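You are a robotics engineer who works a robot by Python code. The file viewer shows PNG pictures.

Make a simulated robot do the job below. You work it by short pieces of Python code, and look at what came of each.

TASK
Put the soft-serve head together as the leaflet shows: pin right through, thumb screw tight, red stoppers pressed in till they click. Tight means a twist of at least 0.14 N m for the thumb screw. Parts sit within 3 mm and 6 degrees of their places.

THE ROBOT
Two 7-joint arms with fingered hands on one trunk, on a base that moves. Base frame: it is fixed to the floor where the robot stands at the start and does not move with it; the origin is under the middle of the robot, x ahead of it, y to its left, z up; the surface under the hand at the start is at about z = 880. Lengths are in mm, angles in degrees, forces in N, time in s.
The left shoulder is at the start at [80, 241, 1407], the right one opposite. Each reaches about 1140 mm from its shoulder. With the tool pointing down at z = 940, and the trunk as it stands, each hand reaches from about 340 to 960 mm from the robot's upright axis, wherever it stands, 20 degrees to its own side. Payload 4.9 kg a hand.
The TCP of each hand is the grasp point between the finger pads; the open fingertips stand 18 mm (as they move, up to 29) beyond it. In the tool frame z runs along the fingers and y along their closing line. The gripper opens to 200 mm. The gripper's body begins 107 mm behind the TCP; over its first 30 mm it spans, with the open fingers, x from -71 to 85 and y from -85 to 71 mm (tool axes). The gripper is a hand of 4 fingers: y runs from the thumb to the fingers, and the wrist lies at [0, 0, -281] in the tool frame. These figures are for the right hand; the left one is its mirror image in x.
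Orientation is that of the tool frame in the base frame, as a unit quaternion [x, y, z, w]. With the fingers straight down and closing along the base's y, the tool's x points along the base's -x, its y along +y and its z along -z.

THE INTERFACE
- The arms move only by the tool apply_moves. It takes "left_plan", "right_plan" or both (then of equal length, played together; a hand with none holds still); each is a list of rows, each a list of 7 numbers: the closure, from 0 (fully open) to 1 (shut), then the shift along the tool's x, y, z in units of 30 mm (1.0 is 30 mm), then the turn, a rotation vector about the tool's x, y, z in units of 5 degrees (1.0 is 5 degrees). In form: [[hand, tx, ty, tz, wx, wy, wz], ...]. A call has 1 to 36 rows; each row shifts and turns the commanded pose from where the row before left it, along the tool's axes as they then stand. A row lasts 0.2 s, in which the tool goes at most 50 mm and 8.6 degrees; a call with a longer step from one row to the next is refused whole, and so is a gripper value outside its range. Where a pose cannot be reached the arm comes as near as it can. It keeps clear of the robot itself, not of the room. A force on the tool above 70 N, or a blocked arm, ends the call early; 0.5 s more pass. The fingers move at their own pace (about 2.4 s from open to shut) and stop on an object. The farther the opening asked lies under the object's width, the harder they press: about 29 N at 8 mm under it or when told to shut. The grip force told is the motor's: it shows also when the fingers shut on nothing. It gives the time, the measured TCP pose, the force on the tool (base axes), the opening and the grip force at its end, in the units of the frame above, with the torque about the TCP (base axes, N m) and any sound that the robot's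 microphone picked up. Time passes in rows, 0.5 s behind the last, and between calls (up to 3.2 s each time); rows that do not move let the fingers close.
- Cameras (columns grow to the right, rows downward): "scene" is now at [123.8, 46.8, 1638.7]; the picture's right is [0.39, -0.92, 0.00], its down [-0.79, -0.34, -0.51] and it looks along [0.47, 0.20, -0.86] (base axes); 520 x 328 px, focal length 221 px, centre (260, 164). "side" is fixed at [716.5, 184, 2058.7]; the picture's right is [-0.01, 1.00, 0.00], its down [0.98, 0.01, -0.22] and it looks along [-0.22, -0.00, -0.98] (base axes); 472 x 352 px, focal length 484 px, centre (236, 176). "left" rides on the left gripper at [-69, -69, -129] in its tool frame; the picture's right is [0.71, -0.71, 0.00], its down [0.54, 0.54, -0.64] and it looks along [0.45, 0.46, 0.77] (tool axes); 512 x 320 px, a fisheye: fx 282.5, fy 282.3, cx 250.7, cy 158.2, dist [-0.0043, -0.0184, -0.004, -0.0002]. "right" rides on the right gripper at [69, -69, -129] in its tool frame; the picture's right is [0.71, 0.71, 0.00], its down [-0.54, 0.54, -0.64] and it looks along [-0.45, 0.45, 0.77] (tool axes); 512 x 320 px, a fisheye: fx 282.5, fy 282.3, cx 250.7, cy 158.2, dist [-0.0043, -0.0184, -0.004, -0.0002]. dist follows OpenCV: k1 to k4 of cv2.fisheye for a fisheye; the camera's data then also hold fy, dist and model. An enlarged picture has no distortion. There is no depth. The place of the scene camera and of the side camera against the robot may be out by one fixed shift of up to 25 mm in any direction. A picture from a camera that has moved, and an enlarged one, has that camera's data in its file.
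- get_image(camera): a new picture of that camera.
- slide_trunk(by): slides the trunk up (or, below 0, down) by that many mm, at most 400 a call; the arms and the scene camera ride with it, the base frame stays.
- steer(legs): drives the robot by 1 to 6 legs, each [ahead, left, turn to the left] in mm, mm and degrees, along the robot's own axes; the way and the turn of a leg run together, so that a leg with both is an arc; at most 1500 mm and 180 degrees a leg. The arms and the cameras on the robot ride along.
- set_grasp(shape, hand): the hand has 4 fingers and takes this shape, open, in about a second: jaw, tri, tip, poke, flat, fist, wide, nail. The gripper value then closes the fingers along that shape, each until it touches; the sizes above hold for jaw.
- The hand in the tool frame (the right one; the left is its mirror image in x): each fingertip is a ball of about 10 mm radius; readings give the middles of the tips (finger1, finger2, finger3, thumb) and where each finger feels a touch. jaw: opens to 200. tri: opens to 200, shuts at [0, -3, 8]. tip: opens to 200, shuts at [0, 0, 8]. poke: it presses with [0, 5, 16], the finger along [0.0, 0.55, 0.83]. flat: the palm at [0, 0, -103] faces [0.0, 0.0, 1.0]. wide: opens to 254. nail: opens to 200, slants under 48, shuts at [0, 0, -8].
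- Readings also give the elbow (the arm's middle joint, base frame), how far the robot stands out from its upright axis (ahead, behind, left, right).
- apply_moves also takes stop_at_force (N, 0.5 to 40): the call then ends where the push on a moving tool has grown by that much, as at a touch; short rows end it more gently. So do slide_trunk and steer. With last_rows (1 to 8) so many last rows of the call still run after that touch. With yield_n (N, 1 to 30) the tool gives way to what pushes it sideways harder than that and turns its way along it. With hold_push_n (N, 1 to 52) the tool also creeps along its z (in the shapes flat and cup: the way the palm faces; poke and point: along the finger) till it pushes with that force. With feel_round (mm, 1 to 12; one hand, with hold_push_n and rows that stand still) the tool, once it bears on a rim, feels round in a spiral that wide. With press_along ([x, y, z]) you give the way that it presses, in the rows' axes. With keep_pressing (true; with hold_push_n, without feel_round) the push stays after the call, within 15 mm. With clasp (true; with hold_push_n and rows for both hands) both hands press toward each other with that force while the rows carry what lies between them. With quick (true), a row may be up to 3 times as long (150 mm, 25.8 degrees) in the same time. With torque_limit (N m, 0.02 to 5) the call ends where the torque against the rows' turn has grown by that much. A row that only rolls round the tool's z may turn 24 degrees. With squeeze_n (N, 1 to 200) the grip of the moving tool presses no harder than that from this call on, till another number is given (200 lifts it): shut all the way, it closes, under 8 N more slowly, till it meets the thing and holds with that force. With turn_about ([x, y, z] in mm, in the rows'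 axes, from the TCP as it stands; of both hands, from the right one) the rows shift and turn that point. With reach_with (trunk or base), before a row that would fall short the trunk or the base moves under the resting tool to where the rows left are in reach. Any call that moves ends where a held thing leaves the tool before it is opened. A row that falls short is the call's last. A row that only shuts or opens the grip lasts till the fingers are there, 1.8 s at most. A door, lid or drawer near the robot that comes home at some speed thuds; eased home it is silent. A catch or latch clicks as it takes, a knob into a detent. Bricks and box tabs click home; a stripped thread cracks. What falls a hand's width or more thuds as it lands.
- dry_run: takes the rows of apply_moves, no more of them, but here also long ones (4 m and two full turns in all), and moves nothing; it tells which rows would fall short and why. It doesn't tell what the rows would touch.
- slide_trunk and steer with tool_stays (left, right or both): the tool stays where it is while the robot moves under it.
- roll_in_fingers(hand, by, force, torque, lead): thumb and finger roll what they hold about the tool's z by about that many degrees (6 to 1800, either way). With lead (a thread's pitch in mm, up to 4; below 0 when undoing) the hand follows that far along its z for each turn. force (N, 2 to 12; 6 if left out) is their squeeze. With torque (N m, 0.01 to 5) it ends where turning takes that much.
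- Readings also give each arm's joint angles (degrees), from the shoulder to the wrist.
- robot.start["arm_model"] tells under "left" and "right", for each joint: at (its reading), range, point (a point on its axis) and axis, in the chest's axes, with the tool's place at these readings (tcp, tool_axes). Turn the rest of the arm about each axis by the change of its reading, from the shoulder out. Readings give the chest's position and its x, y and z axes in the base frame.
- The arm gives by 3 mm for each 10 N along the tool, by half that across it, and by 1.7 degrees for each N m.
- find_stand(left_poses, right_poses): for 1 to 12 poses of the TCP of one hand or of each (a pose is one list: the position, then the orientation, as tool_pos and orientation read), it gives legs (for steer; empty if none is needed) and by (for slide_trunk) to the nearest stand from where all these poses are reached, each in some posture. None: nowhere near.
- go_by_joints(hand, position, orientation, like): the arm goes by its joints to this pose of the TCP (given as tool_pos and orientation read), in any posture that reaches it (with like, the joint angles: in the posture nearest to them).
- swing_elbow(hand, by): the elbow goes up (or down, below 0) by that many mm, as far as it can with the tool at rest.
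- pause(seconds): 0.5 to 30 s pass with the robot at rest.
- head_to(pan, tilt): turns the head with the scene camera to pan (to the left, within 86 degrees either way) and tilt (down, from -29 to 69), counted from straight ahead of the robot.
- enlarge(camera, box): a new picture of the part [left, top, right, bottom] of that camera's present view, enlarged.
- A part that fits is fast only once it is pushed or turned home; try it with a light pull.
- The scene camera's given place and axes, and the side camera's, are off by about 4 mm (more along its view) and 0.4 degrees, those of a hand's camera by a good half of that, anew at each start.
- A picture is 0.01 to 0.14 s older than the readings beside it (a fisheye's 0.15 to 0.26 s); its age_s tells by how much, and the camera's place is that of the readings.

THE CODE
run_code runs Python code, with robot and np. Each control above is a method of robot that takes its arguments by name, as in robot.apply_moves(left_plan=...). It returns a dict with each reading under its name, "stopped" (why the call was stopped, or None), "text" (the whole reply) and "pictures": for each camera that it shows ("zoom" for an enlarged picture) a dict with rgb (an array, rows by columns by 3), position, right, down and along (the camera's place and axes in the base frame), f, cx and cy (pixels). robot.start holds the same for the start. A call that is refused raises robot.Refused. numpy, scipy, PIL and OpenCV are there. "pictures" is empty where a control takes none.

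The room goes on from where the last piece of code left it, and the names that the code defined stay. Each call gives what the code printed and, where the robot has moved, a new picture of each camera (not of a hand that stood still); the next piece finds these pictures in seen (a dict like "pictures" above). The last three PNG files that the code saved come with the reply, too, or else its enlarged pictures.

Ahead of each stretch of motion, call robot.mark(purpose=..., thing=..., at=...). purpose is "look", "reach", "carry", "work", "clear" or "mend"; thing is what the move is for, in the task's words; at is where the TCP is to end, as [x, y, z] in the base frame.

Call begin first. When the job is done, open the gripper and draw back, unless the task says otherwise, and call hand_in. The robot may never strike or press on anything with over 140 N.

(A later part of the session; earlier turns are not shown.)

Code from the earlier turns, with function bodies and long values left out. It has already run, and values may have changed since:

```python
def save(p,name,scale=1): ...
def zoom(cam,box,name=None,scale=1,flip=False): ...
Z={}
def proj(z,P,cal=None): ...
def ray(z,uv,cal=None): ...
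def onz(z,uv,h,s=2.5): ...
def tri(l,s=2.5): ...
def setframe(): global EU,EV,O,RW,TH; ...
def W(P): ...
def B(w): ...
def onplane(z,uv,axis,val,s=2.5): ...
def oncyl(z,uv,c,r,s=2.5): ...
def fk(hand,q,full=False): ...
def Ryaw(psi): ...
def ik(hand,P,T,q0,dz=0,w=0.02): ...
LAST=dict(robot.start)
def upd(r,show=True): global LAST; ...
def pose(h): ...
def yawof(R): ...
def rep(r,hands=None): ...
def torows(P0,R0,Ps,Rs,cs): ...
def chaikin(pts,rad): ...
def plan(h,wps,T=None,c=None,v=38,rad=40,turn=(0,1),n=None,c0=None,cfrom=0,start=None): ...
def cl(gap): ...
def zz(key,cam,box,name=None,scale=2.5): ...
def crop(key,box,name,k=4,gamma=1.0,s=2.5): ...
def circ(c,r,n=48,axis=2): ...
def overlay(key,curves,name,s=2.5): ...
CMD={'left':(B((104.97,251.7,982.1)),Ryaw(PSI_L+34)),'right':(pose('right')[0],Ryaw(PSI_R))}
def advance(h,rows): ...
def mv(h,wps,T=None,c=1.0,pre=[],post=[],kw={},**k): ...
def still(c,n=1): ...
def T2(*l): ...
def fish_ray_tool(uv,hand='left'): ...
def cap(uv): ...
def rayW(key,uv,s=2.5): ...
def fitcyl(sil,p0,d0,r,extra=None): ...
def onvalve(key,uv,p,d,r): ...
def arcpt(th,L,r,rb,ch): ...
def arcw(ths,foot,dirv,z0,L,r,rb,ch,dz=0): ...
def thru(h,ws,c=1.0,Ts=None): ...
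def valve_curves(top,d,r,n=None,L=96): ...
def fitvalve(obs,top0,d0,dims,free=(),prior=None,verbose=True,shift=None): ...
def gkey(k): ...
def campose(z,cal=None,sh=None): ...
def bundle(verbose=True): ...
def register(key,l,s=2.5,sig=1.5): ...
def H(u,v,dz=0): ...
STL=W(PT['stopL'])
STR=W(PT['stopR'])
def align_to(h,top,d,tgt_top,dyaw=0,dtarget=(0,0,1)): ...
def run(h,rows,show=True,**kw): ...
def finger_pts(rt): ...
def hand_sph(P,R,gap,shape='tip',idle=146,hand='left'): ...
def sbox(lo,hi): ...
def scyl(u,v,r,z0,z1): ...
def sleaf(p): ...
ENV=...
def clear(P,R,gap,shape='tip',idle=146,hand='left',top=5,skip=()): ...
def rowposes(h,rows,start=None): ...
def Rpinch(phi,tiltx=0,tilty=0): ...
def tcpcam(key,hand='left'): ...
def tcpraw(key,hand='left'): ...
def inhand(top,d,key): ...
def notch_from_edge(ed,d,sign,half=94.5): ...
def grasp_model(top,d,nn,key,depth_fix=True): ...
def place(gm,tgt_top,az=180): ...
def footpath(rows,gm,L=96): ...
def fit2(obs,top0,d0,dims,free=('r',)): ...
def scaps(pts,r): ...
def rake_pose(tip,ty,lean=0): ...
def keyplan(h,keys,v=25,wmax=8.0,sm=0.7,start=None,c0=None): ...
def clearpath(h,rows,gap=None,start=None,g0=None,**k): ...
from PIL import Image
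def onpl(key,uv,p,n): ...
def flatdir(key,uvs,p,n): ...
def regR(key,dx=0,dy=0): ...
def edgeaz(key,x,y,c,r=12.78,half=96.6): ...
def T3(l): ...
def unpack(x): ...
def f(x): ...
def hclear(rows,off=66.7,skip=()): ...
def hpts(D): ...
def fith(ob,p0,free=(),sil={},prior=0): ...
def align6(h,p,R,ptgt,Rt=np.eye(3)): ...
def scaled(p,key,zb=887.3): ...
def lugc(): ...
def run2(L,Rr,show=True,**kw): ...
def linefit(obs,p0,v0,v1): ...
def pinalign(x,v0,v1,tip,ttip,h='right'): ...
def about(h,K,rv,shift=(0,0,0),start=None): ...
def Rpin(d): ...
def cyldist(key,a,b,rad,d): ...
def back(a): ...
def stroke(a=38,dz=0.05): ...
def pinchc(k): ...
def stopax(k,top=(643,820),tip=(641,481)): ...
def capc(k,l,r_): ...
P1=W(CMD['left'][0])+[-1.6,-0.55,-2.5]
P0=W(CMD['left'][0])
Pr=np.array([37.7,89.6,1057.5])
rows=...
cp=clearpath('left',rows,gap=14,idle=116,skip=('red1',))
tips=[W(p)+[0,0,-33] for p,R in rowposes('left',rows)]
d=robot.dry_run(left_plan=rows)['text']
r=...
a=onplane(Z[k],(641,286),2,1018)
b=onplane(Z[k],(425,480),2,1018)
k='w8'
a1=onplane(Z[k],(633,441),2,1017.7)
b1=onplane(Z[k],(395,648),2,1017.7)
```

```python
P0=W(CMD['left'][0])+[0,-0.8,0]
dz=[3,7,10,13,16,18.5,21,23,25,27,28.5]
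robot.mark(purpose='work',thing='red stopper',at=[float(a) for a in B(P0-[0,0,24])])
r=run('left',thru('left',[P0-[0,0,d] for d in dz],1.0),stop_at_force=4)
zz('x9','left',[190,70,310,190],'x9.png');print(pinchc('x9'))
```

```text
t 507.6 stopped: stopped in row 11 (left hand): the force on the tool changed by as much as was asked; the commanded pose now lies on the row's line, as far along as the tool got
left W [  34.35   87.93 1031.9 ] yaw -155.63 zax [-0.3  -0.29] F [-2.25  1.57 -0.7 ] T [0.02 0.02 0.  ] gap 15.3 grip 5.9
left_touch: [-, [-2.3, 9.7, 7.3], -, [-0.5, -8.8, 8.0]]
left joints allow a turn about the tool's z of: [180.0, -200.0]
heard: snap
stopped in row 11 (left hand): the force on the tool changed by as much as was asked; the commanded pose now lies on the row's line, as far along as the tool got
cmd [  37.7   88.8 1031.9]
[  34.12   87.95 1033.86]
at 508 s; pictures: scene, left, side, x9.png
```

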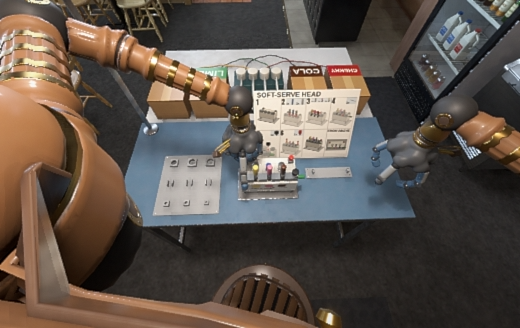

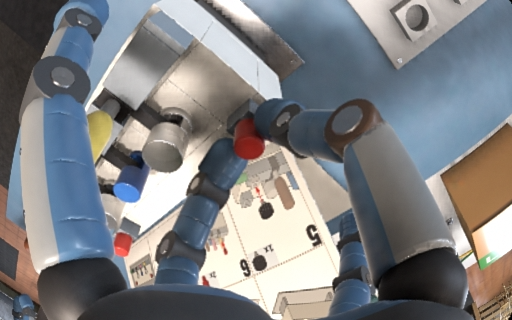

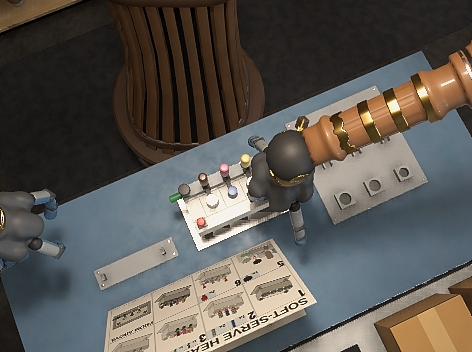

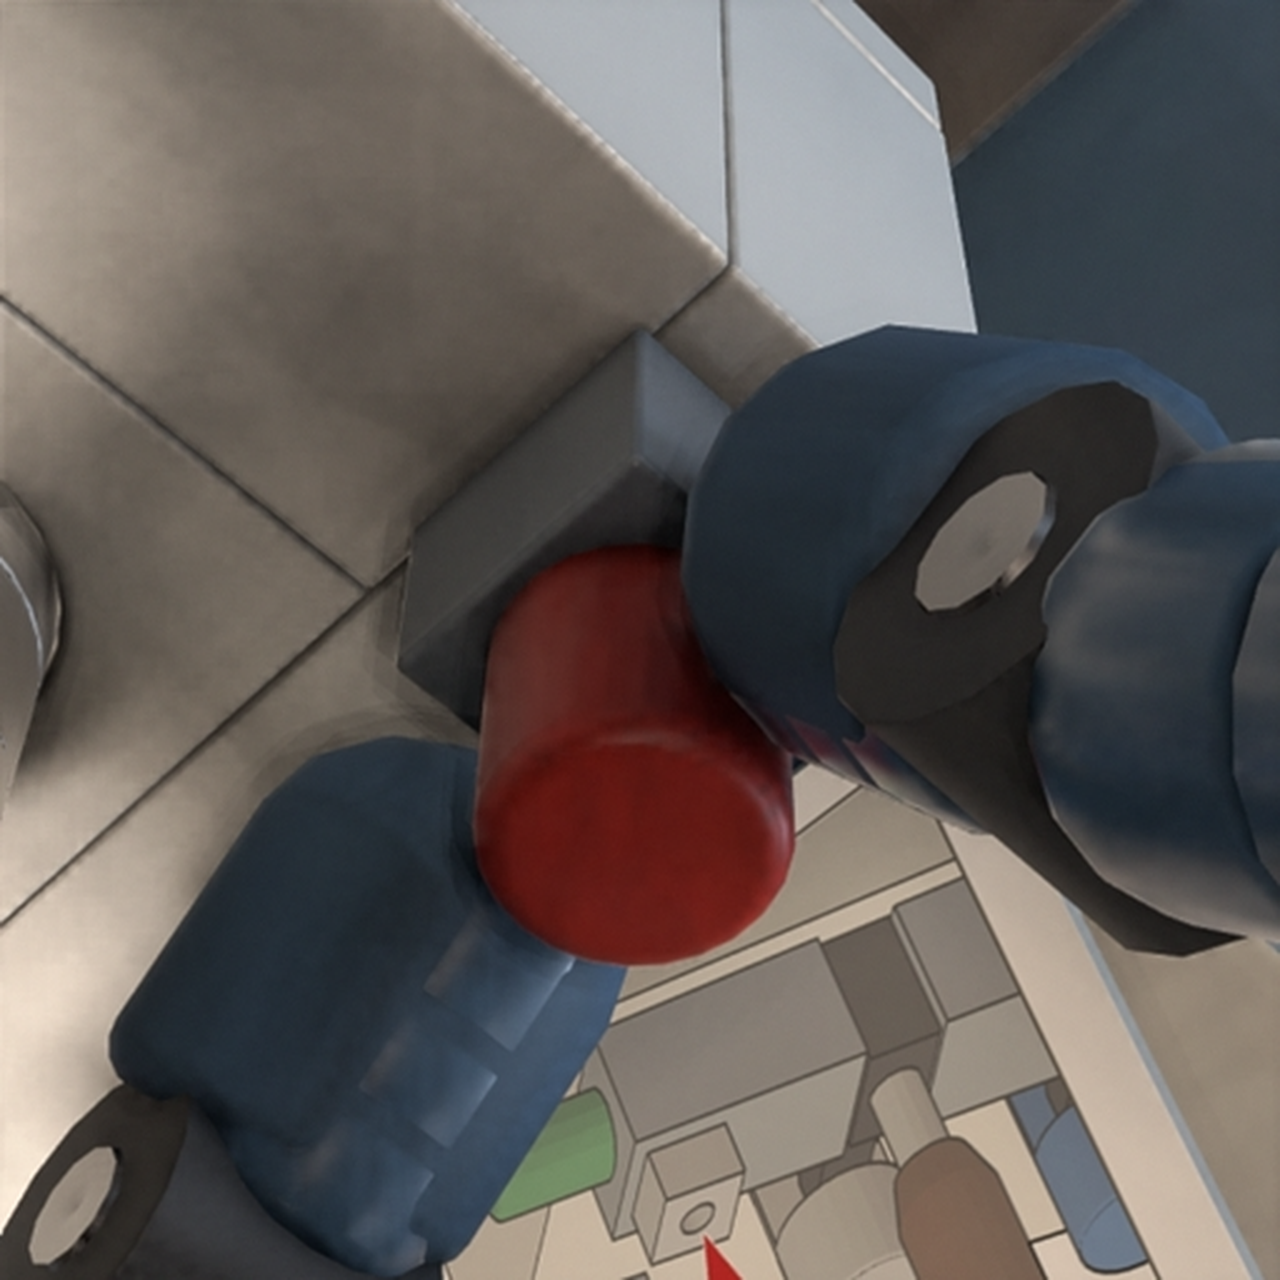

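```python
k='x9';register(k,[(STL+[-10,10,0],(638,460)),(STL+[-10,-10,0],(398,666)),(STL+[-10,10,-16],(642,329))],sig=4)
e=STL+9*np.array([-1,1,0])/2**.5
print('cap bottom edge',onplane(Z[k],(636,544),0,e[0]))
P0=W(CMD['left'][0])
robot.mark(purpose='work',thing='red stopper',at=[float(a) for a in B(P0+[0,0,1.2])])
r=run('left',thru('left',[P0+[-0.5,0.3,0.6],P0+[-0.7,0.4,1.1]],1.0)+still(1.0,3),stop_at_force=3)
zz('xa','left',[190,70,310,190],'xa.png');
```

```text
x9 shift [ 1.22 -0.5  -2.09] maxres 0.31
cap bottom edge [  26.87   94.35 1018.45]
t 508.7 stopped: None
left W [  33.58   88.18 1032.1 ] yaw -155.65 zax [-0.3  -0.29] F [-0.66  0.96 -2.8 ] T [0.   0.   0.02] gap 14.2 grip 6.4
left_mean force: [-1.34, 0.61, -2.88]
left_touch: [-, [-0.4, 9.2, 7.7], -, [-0.4, -9.4, 7.6]]
right_mean force: [0.09, 0.1, -0.12]
left joints allow a turn about the tool's z of: [180.0, -190.0]
cmd [  37.    89.2 1033. ]
at 509 s; pictures: scene, side, xa.png
```

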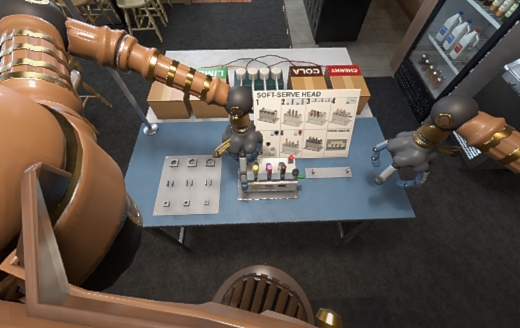

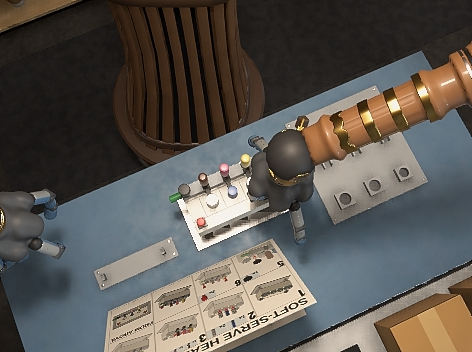

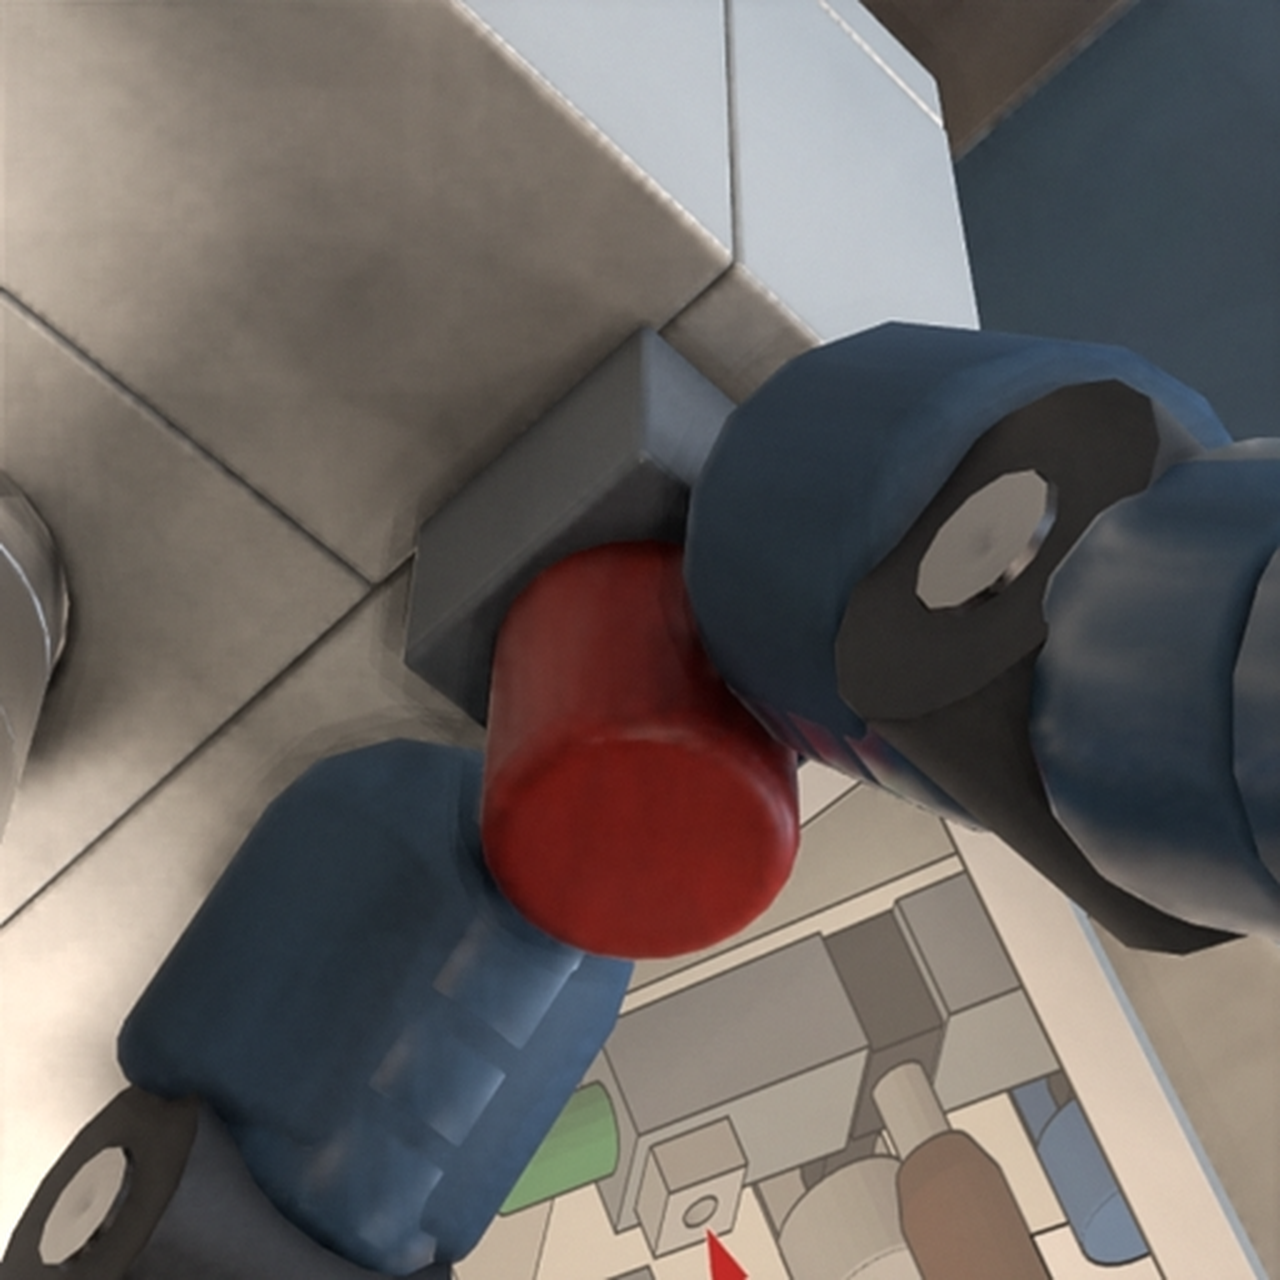

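```python
ENV['stopL']=scyl(33.2,88.1,9,1017,1036);ENV.pop('red1',None)
P0=W(CMD['left'][0]);Pe=np.array([0,320,1105.])
rows=still(cl(30))+plan('left',[P0+[0,0,66],Pe],None,cl(80),v=40,rad=35,start=CMD['left'],c0=cl(30),cfrom=0.3)
cp=clearpath('left',rows,skip=('stopL','stL'));print(len(rows),cp);d=robot.dry_run(left_plan=rows)['text'];print(d[:60])
if d.startswith('every') and cp[0][0]>8:
    robot.mark(purpose='clear',thing='red stopper',at=[float(a) for a in B(Pe)])
    r=run('left',rows)
    zz('y1','scene',[232,140,322,203],'y1.png');
    zz('y2','side',[165,145,295,242],'y2.png');
    zz('y3','scene',[248,84,368,160],'y3.png');
```

```text
11 [(12.3, 'head', 0, 0), (13.4, 'vL', 0, 0), (23.0, 'hYellow', 3, 0), (34.7, 'leaf', 2, 0), (39.3, 'blue', 0, 0), (42.6, 'lugs', 3, 0)]
every row is in reach
left fingertips at the last pose, as n
t 512.2 stopped: None
left W [  -0.79  321.43 1106.1 ] yaw -155.65 zax [-0.16 -0.2 ] F [ 0.26  0.1  -0.2 ] T [ 0.01 -0.02  0.01] gap 80.7 grip 0.1
left joints allow a turn about the tool's z of: [150.0, -200.0]
cmd [   0.  320. 1105.]
at 512 s; pictures: scene, left, side, y1.png, y2.png, y3.png
```

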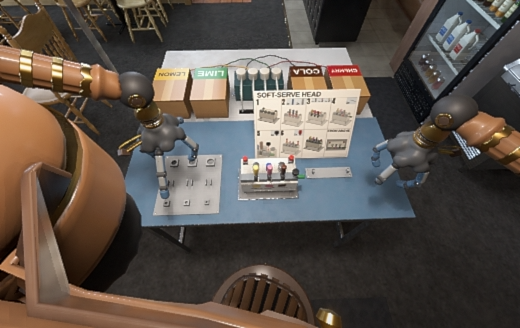

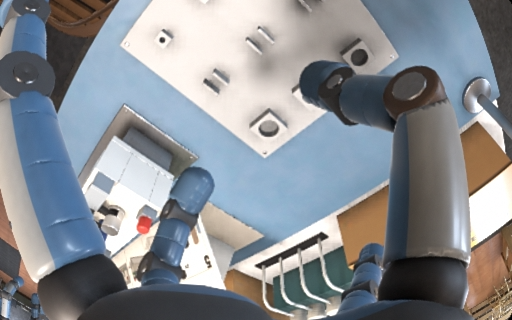

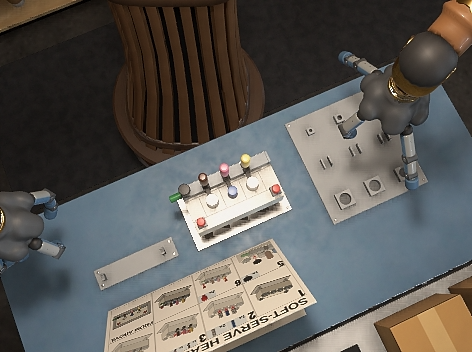

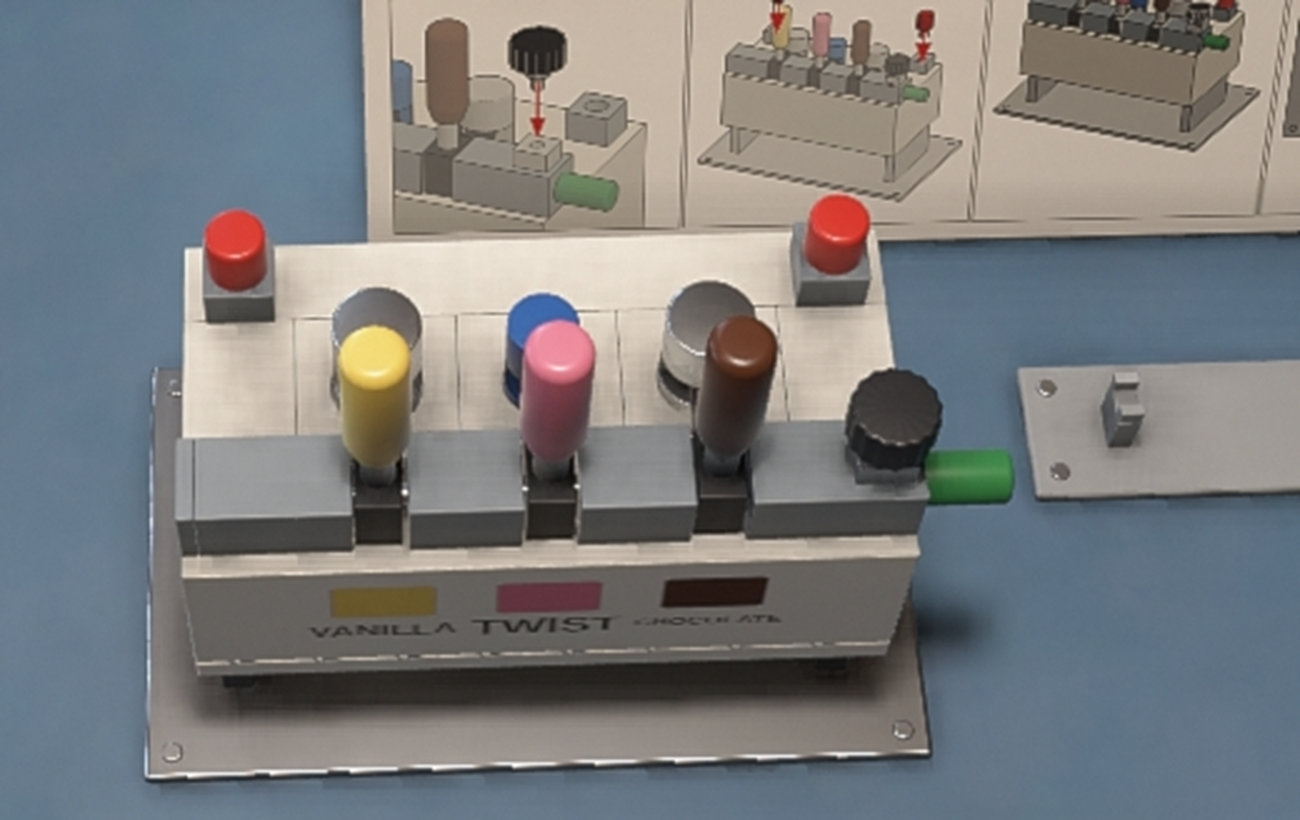

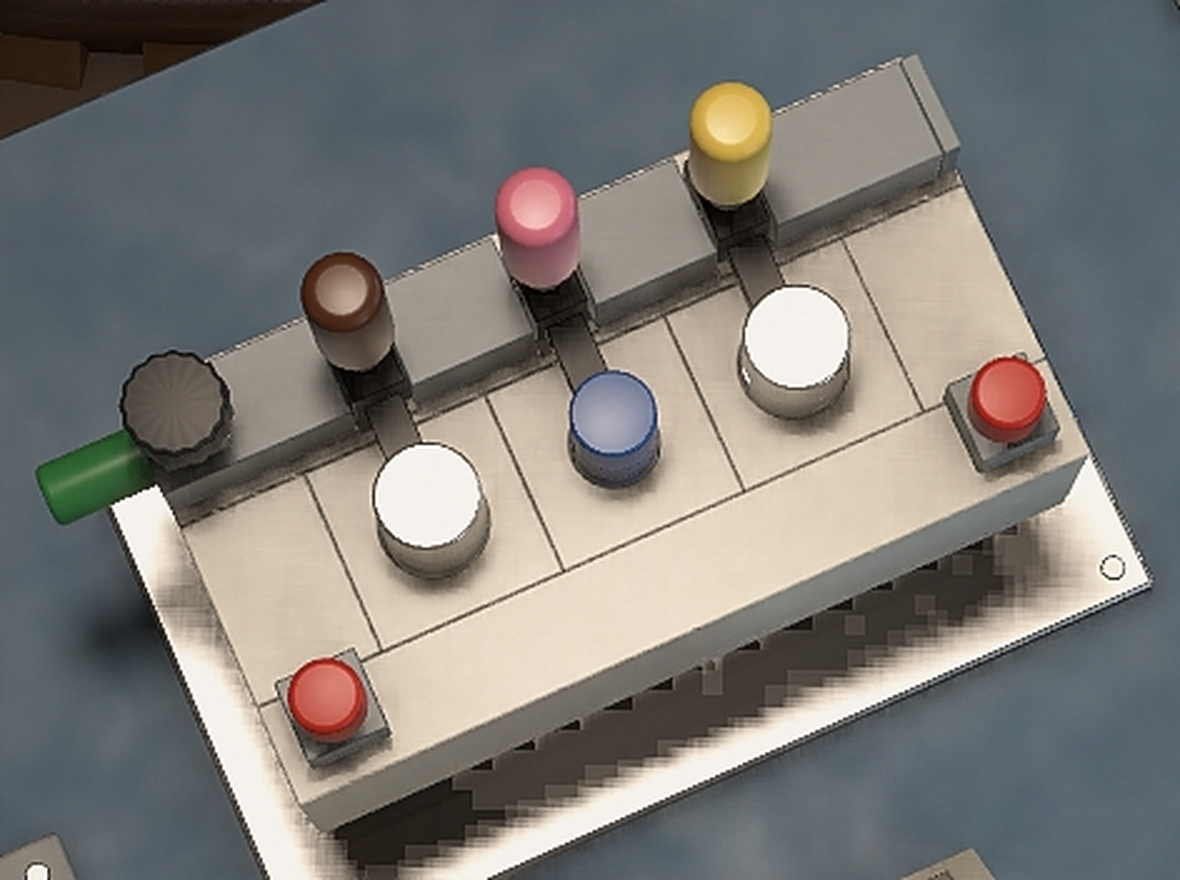

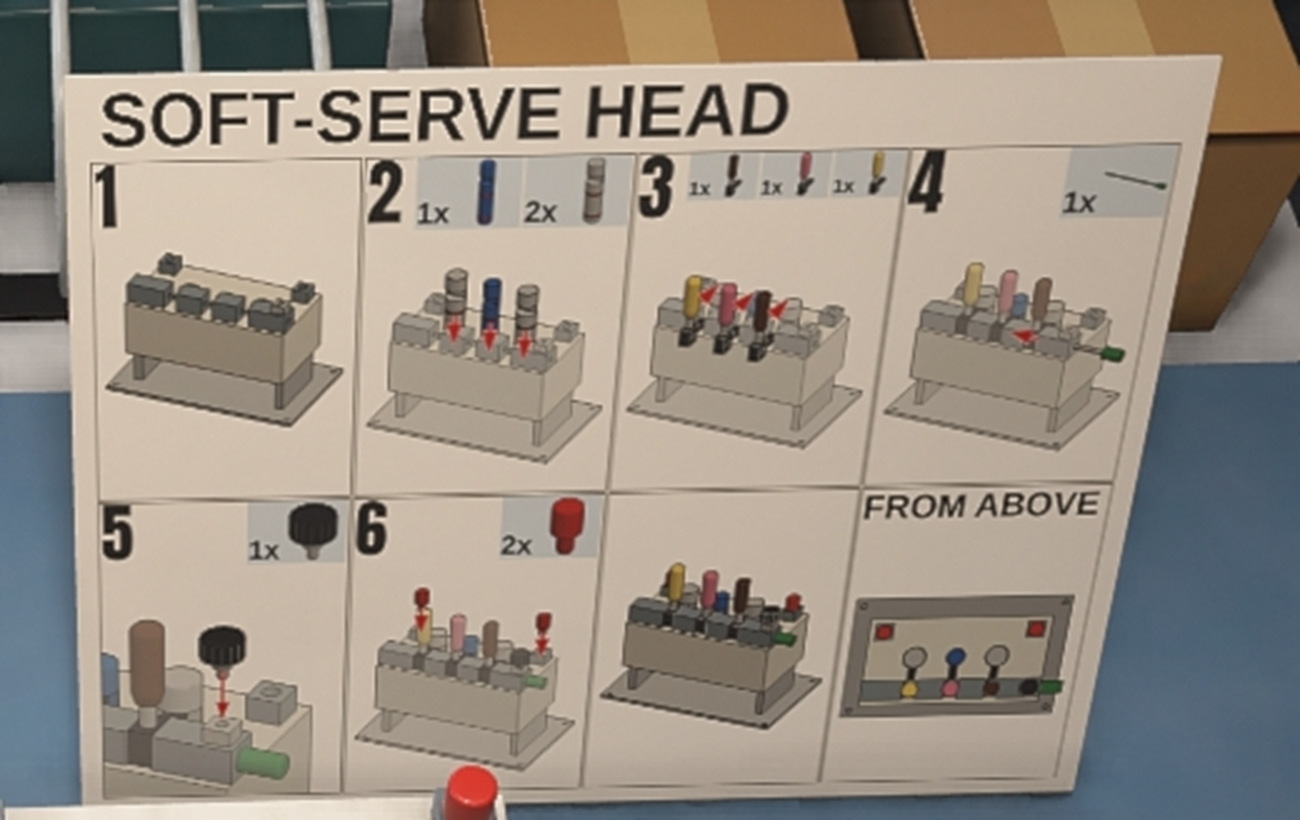

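```python
register('y1',[(STR+[-10,10,0],(793,277)),(STL+[-10,-10,0],(274,293))],sig=3)
for n,a,b in [('yellow',(374,350),(731,119)),('pink',(561,345),(537,204)),('brown',(744,340),(342,289)),('screw',(895,405),(175,402)),('stopL',(235,235),(1008,393)),('stopR',(839,220),(326,695))]:
    print(n,T3([('y1',a),('y2',b)]))
for n,b in [('valveL',(797,337)),('blue',(613,412)),('valveR',(427,495))]:
    print(n,onplane(Z['y2'],b,2,1037))
print('knob end',onplane(Z['y2'],(50,494),2,1013.9))
zz('y4','left',[90,180,170,250],'y4.png');
r=robot.get_image(camera='scene');Image.fromarray(r['pictures']['scene']['rgb']).resize((1300,820),Image.LANCZOS).save('y5.png')
Image.fromarray(robot.start['pictures']['scene']['rgb']).resize((1300,820),Image.LANCZOS).save('y6.png')
```

```text
y1 shift [-9.64 -0.18 14.39] maxres 0.39
yellow (array([ -41.42,   48.52, 1093.08]), array([0.04, 0.04]))
pink (array([ -41.38,   -0.45, 1093.15]), array([0.81, 0.81]))
brown (array([ -41.41,  -48.83, 1093.25]), array([1.28, 1.28]))
screw (array([ -41.52,  -94.28, 1055.12]), array([1.6, 1.6]))
stopL (array([  33.04,   88.37, 1034.76]), array([0.44, 0.44]))
stopR (array([  32.74,  -89.31, 1034.9 ]), array([1.41, 1.41]))
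valveL [   0.63   47.65 1037.  ]
blue [  -0.65    0.45 1037.  ]
valveR [  -0.37  -47.6  1037.  ]
knob end [ -41.8  -129.88 1013.9 ]
at 512 s; pictures: y4.png, y5.png, y6.png
```

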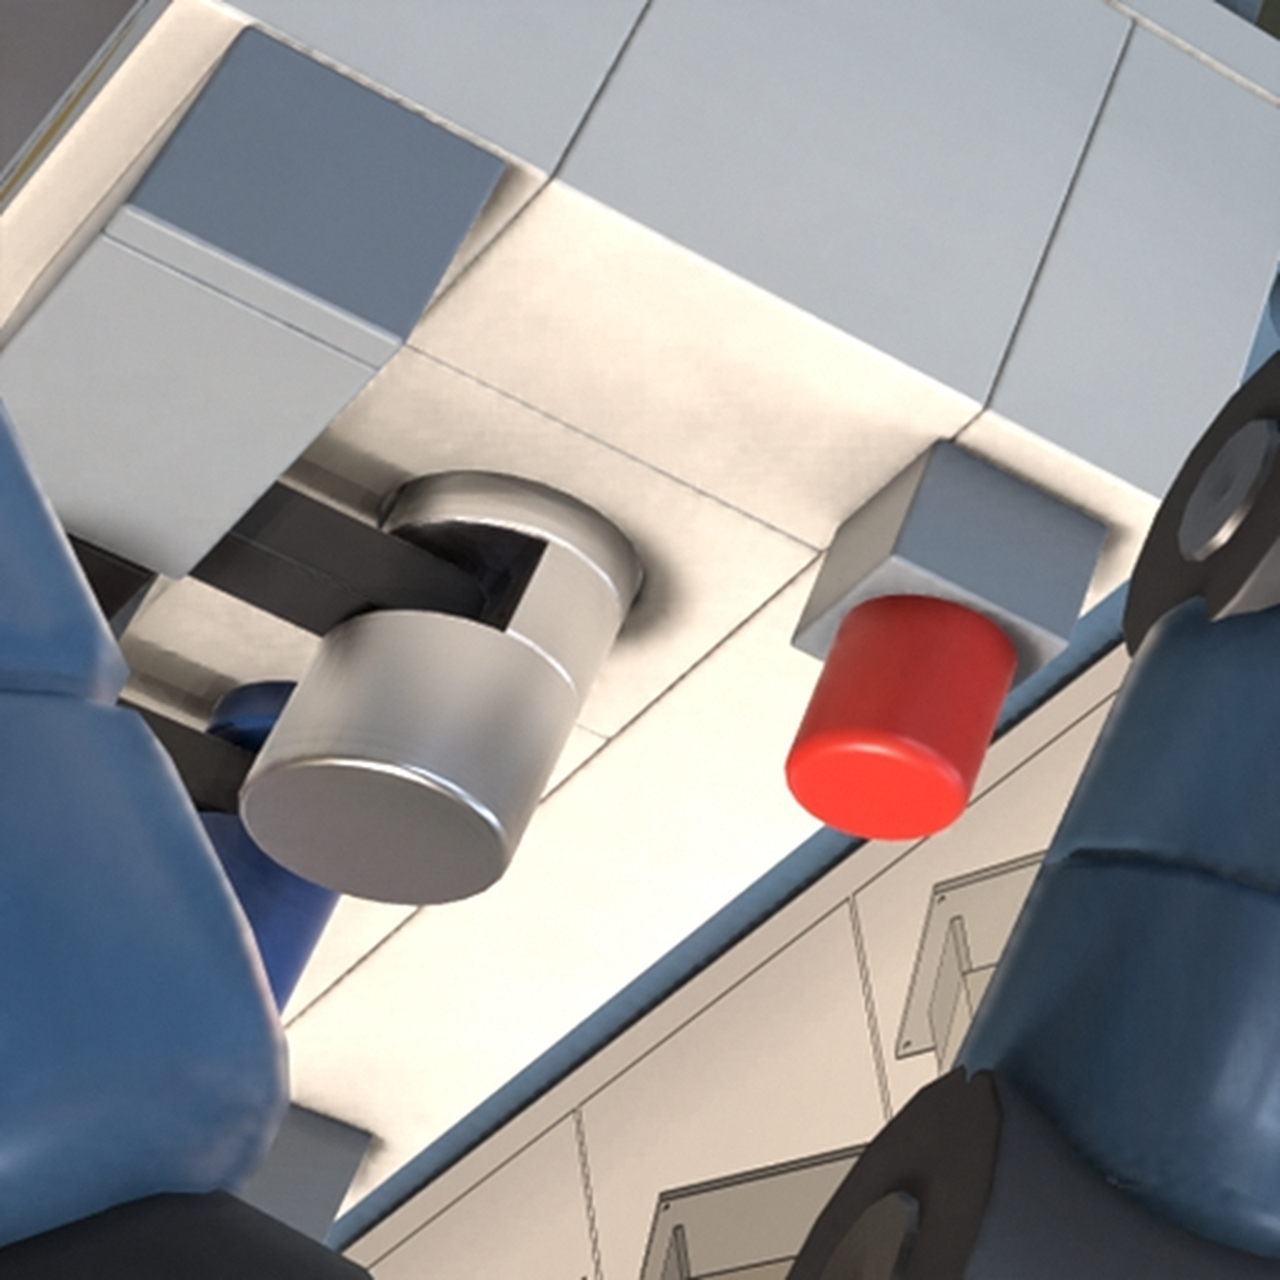

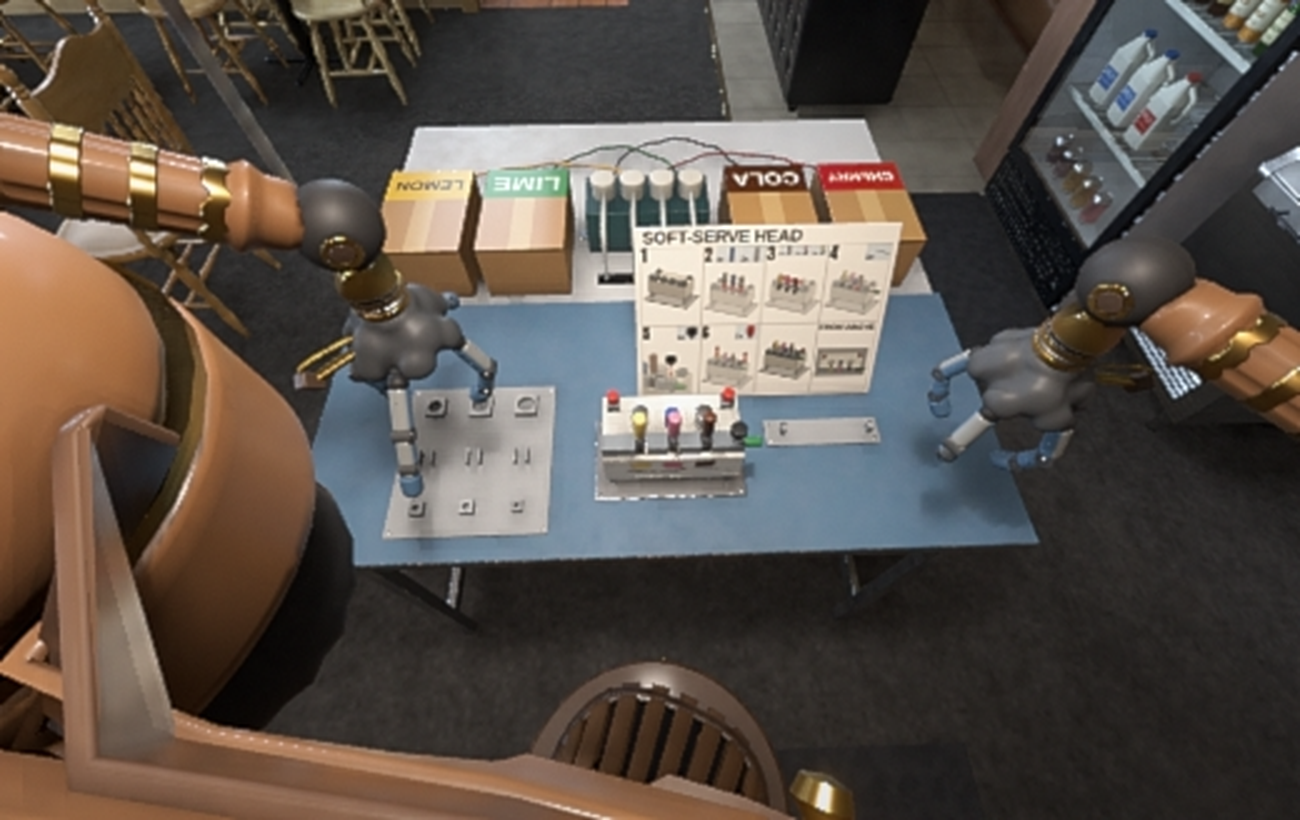

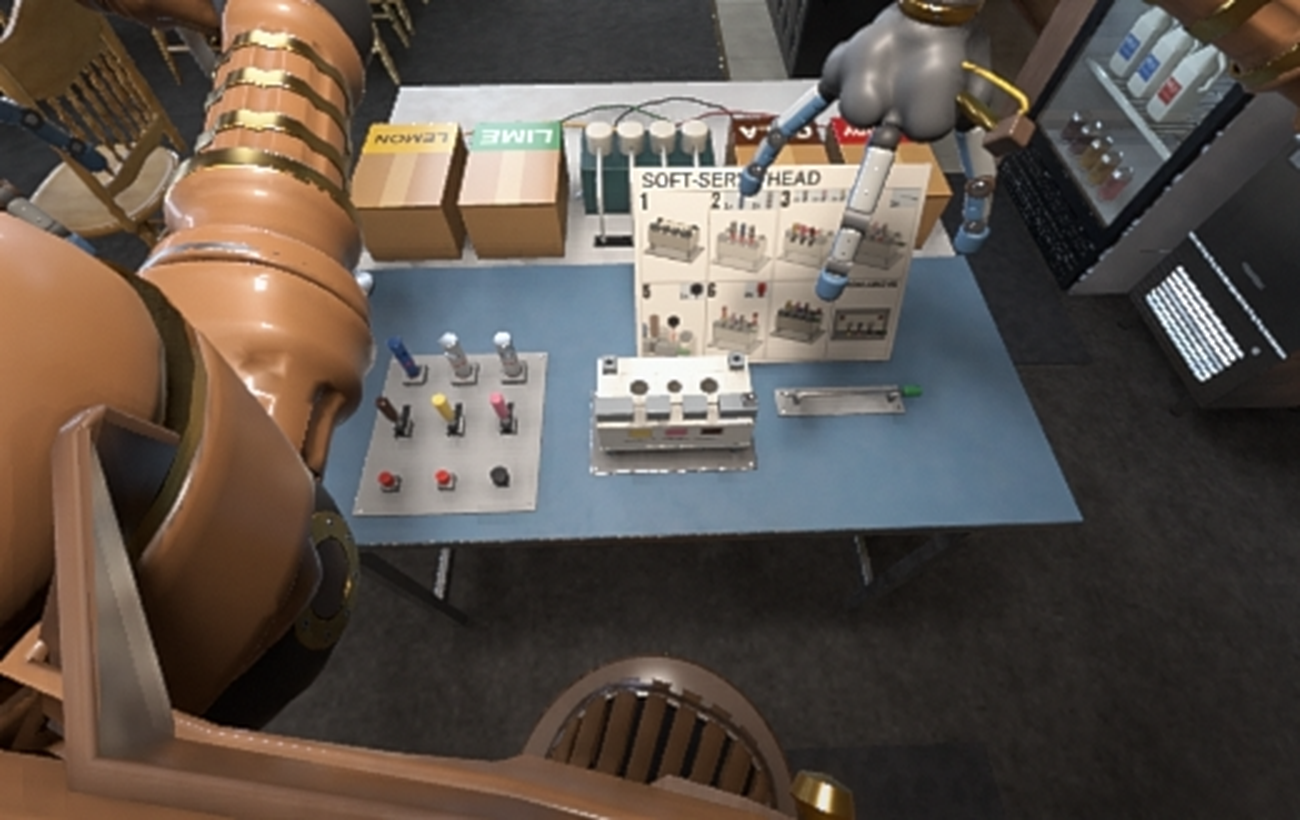

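Request:
hand_in()

```text
Handed in.
```

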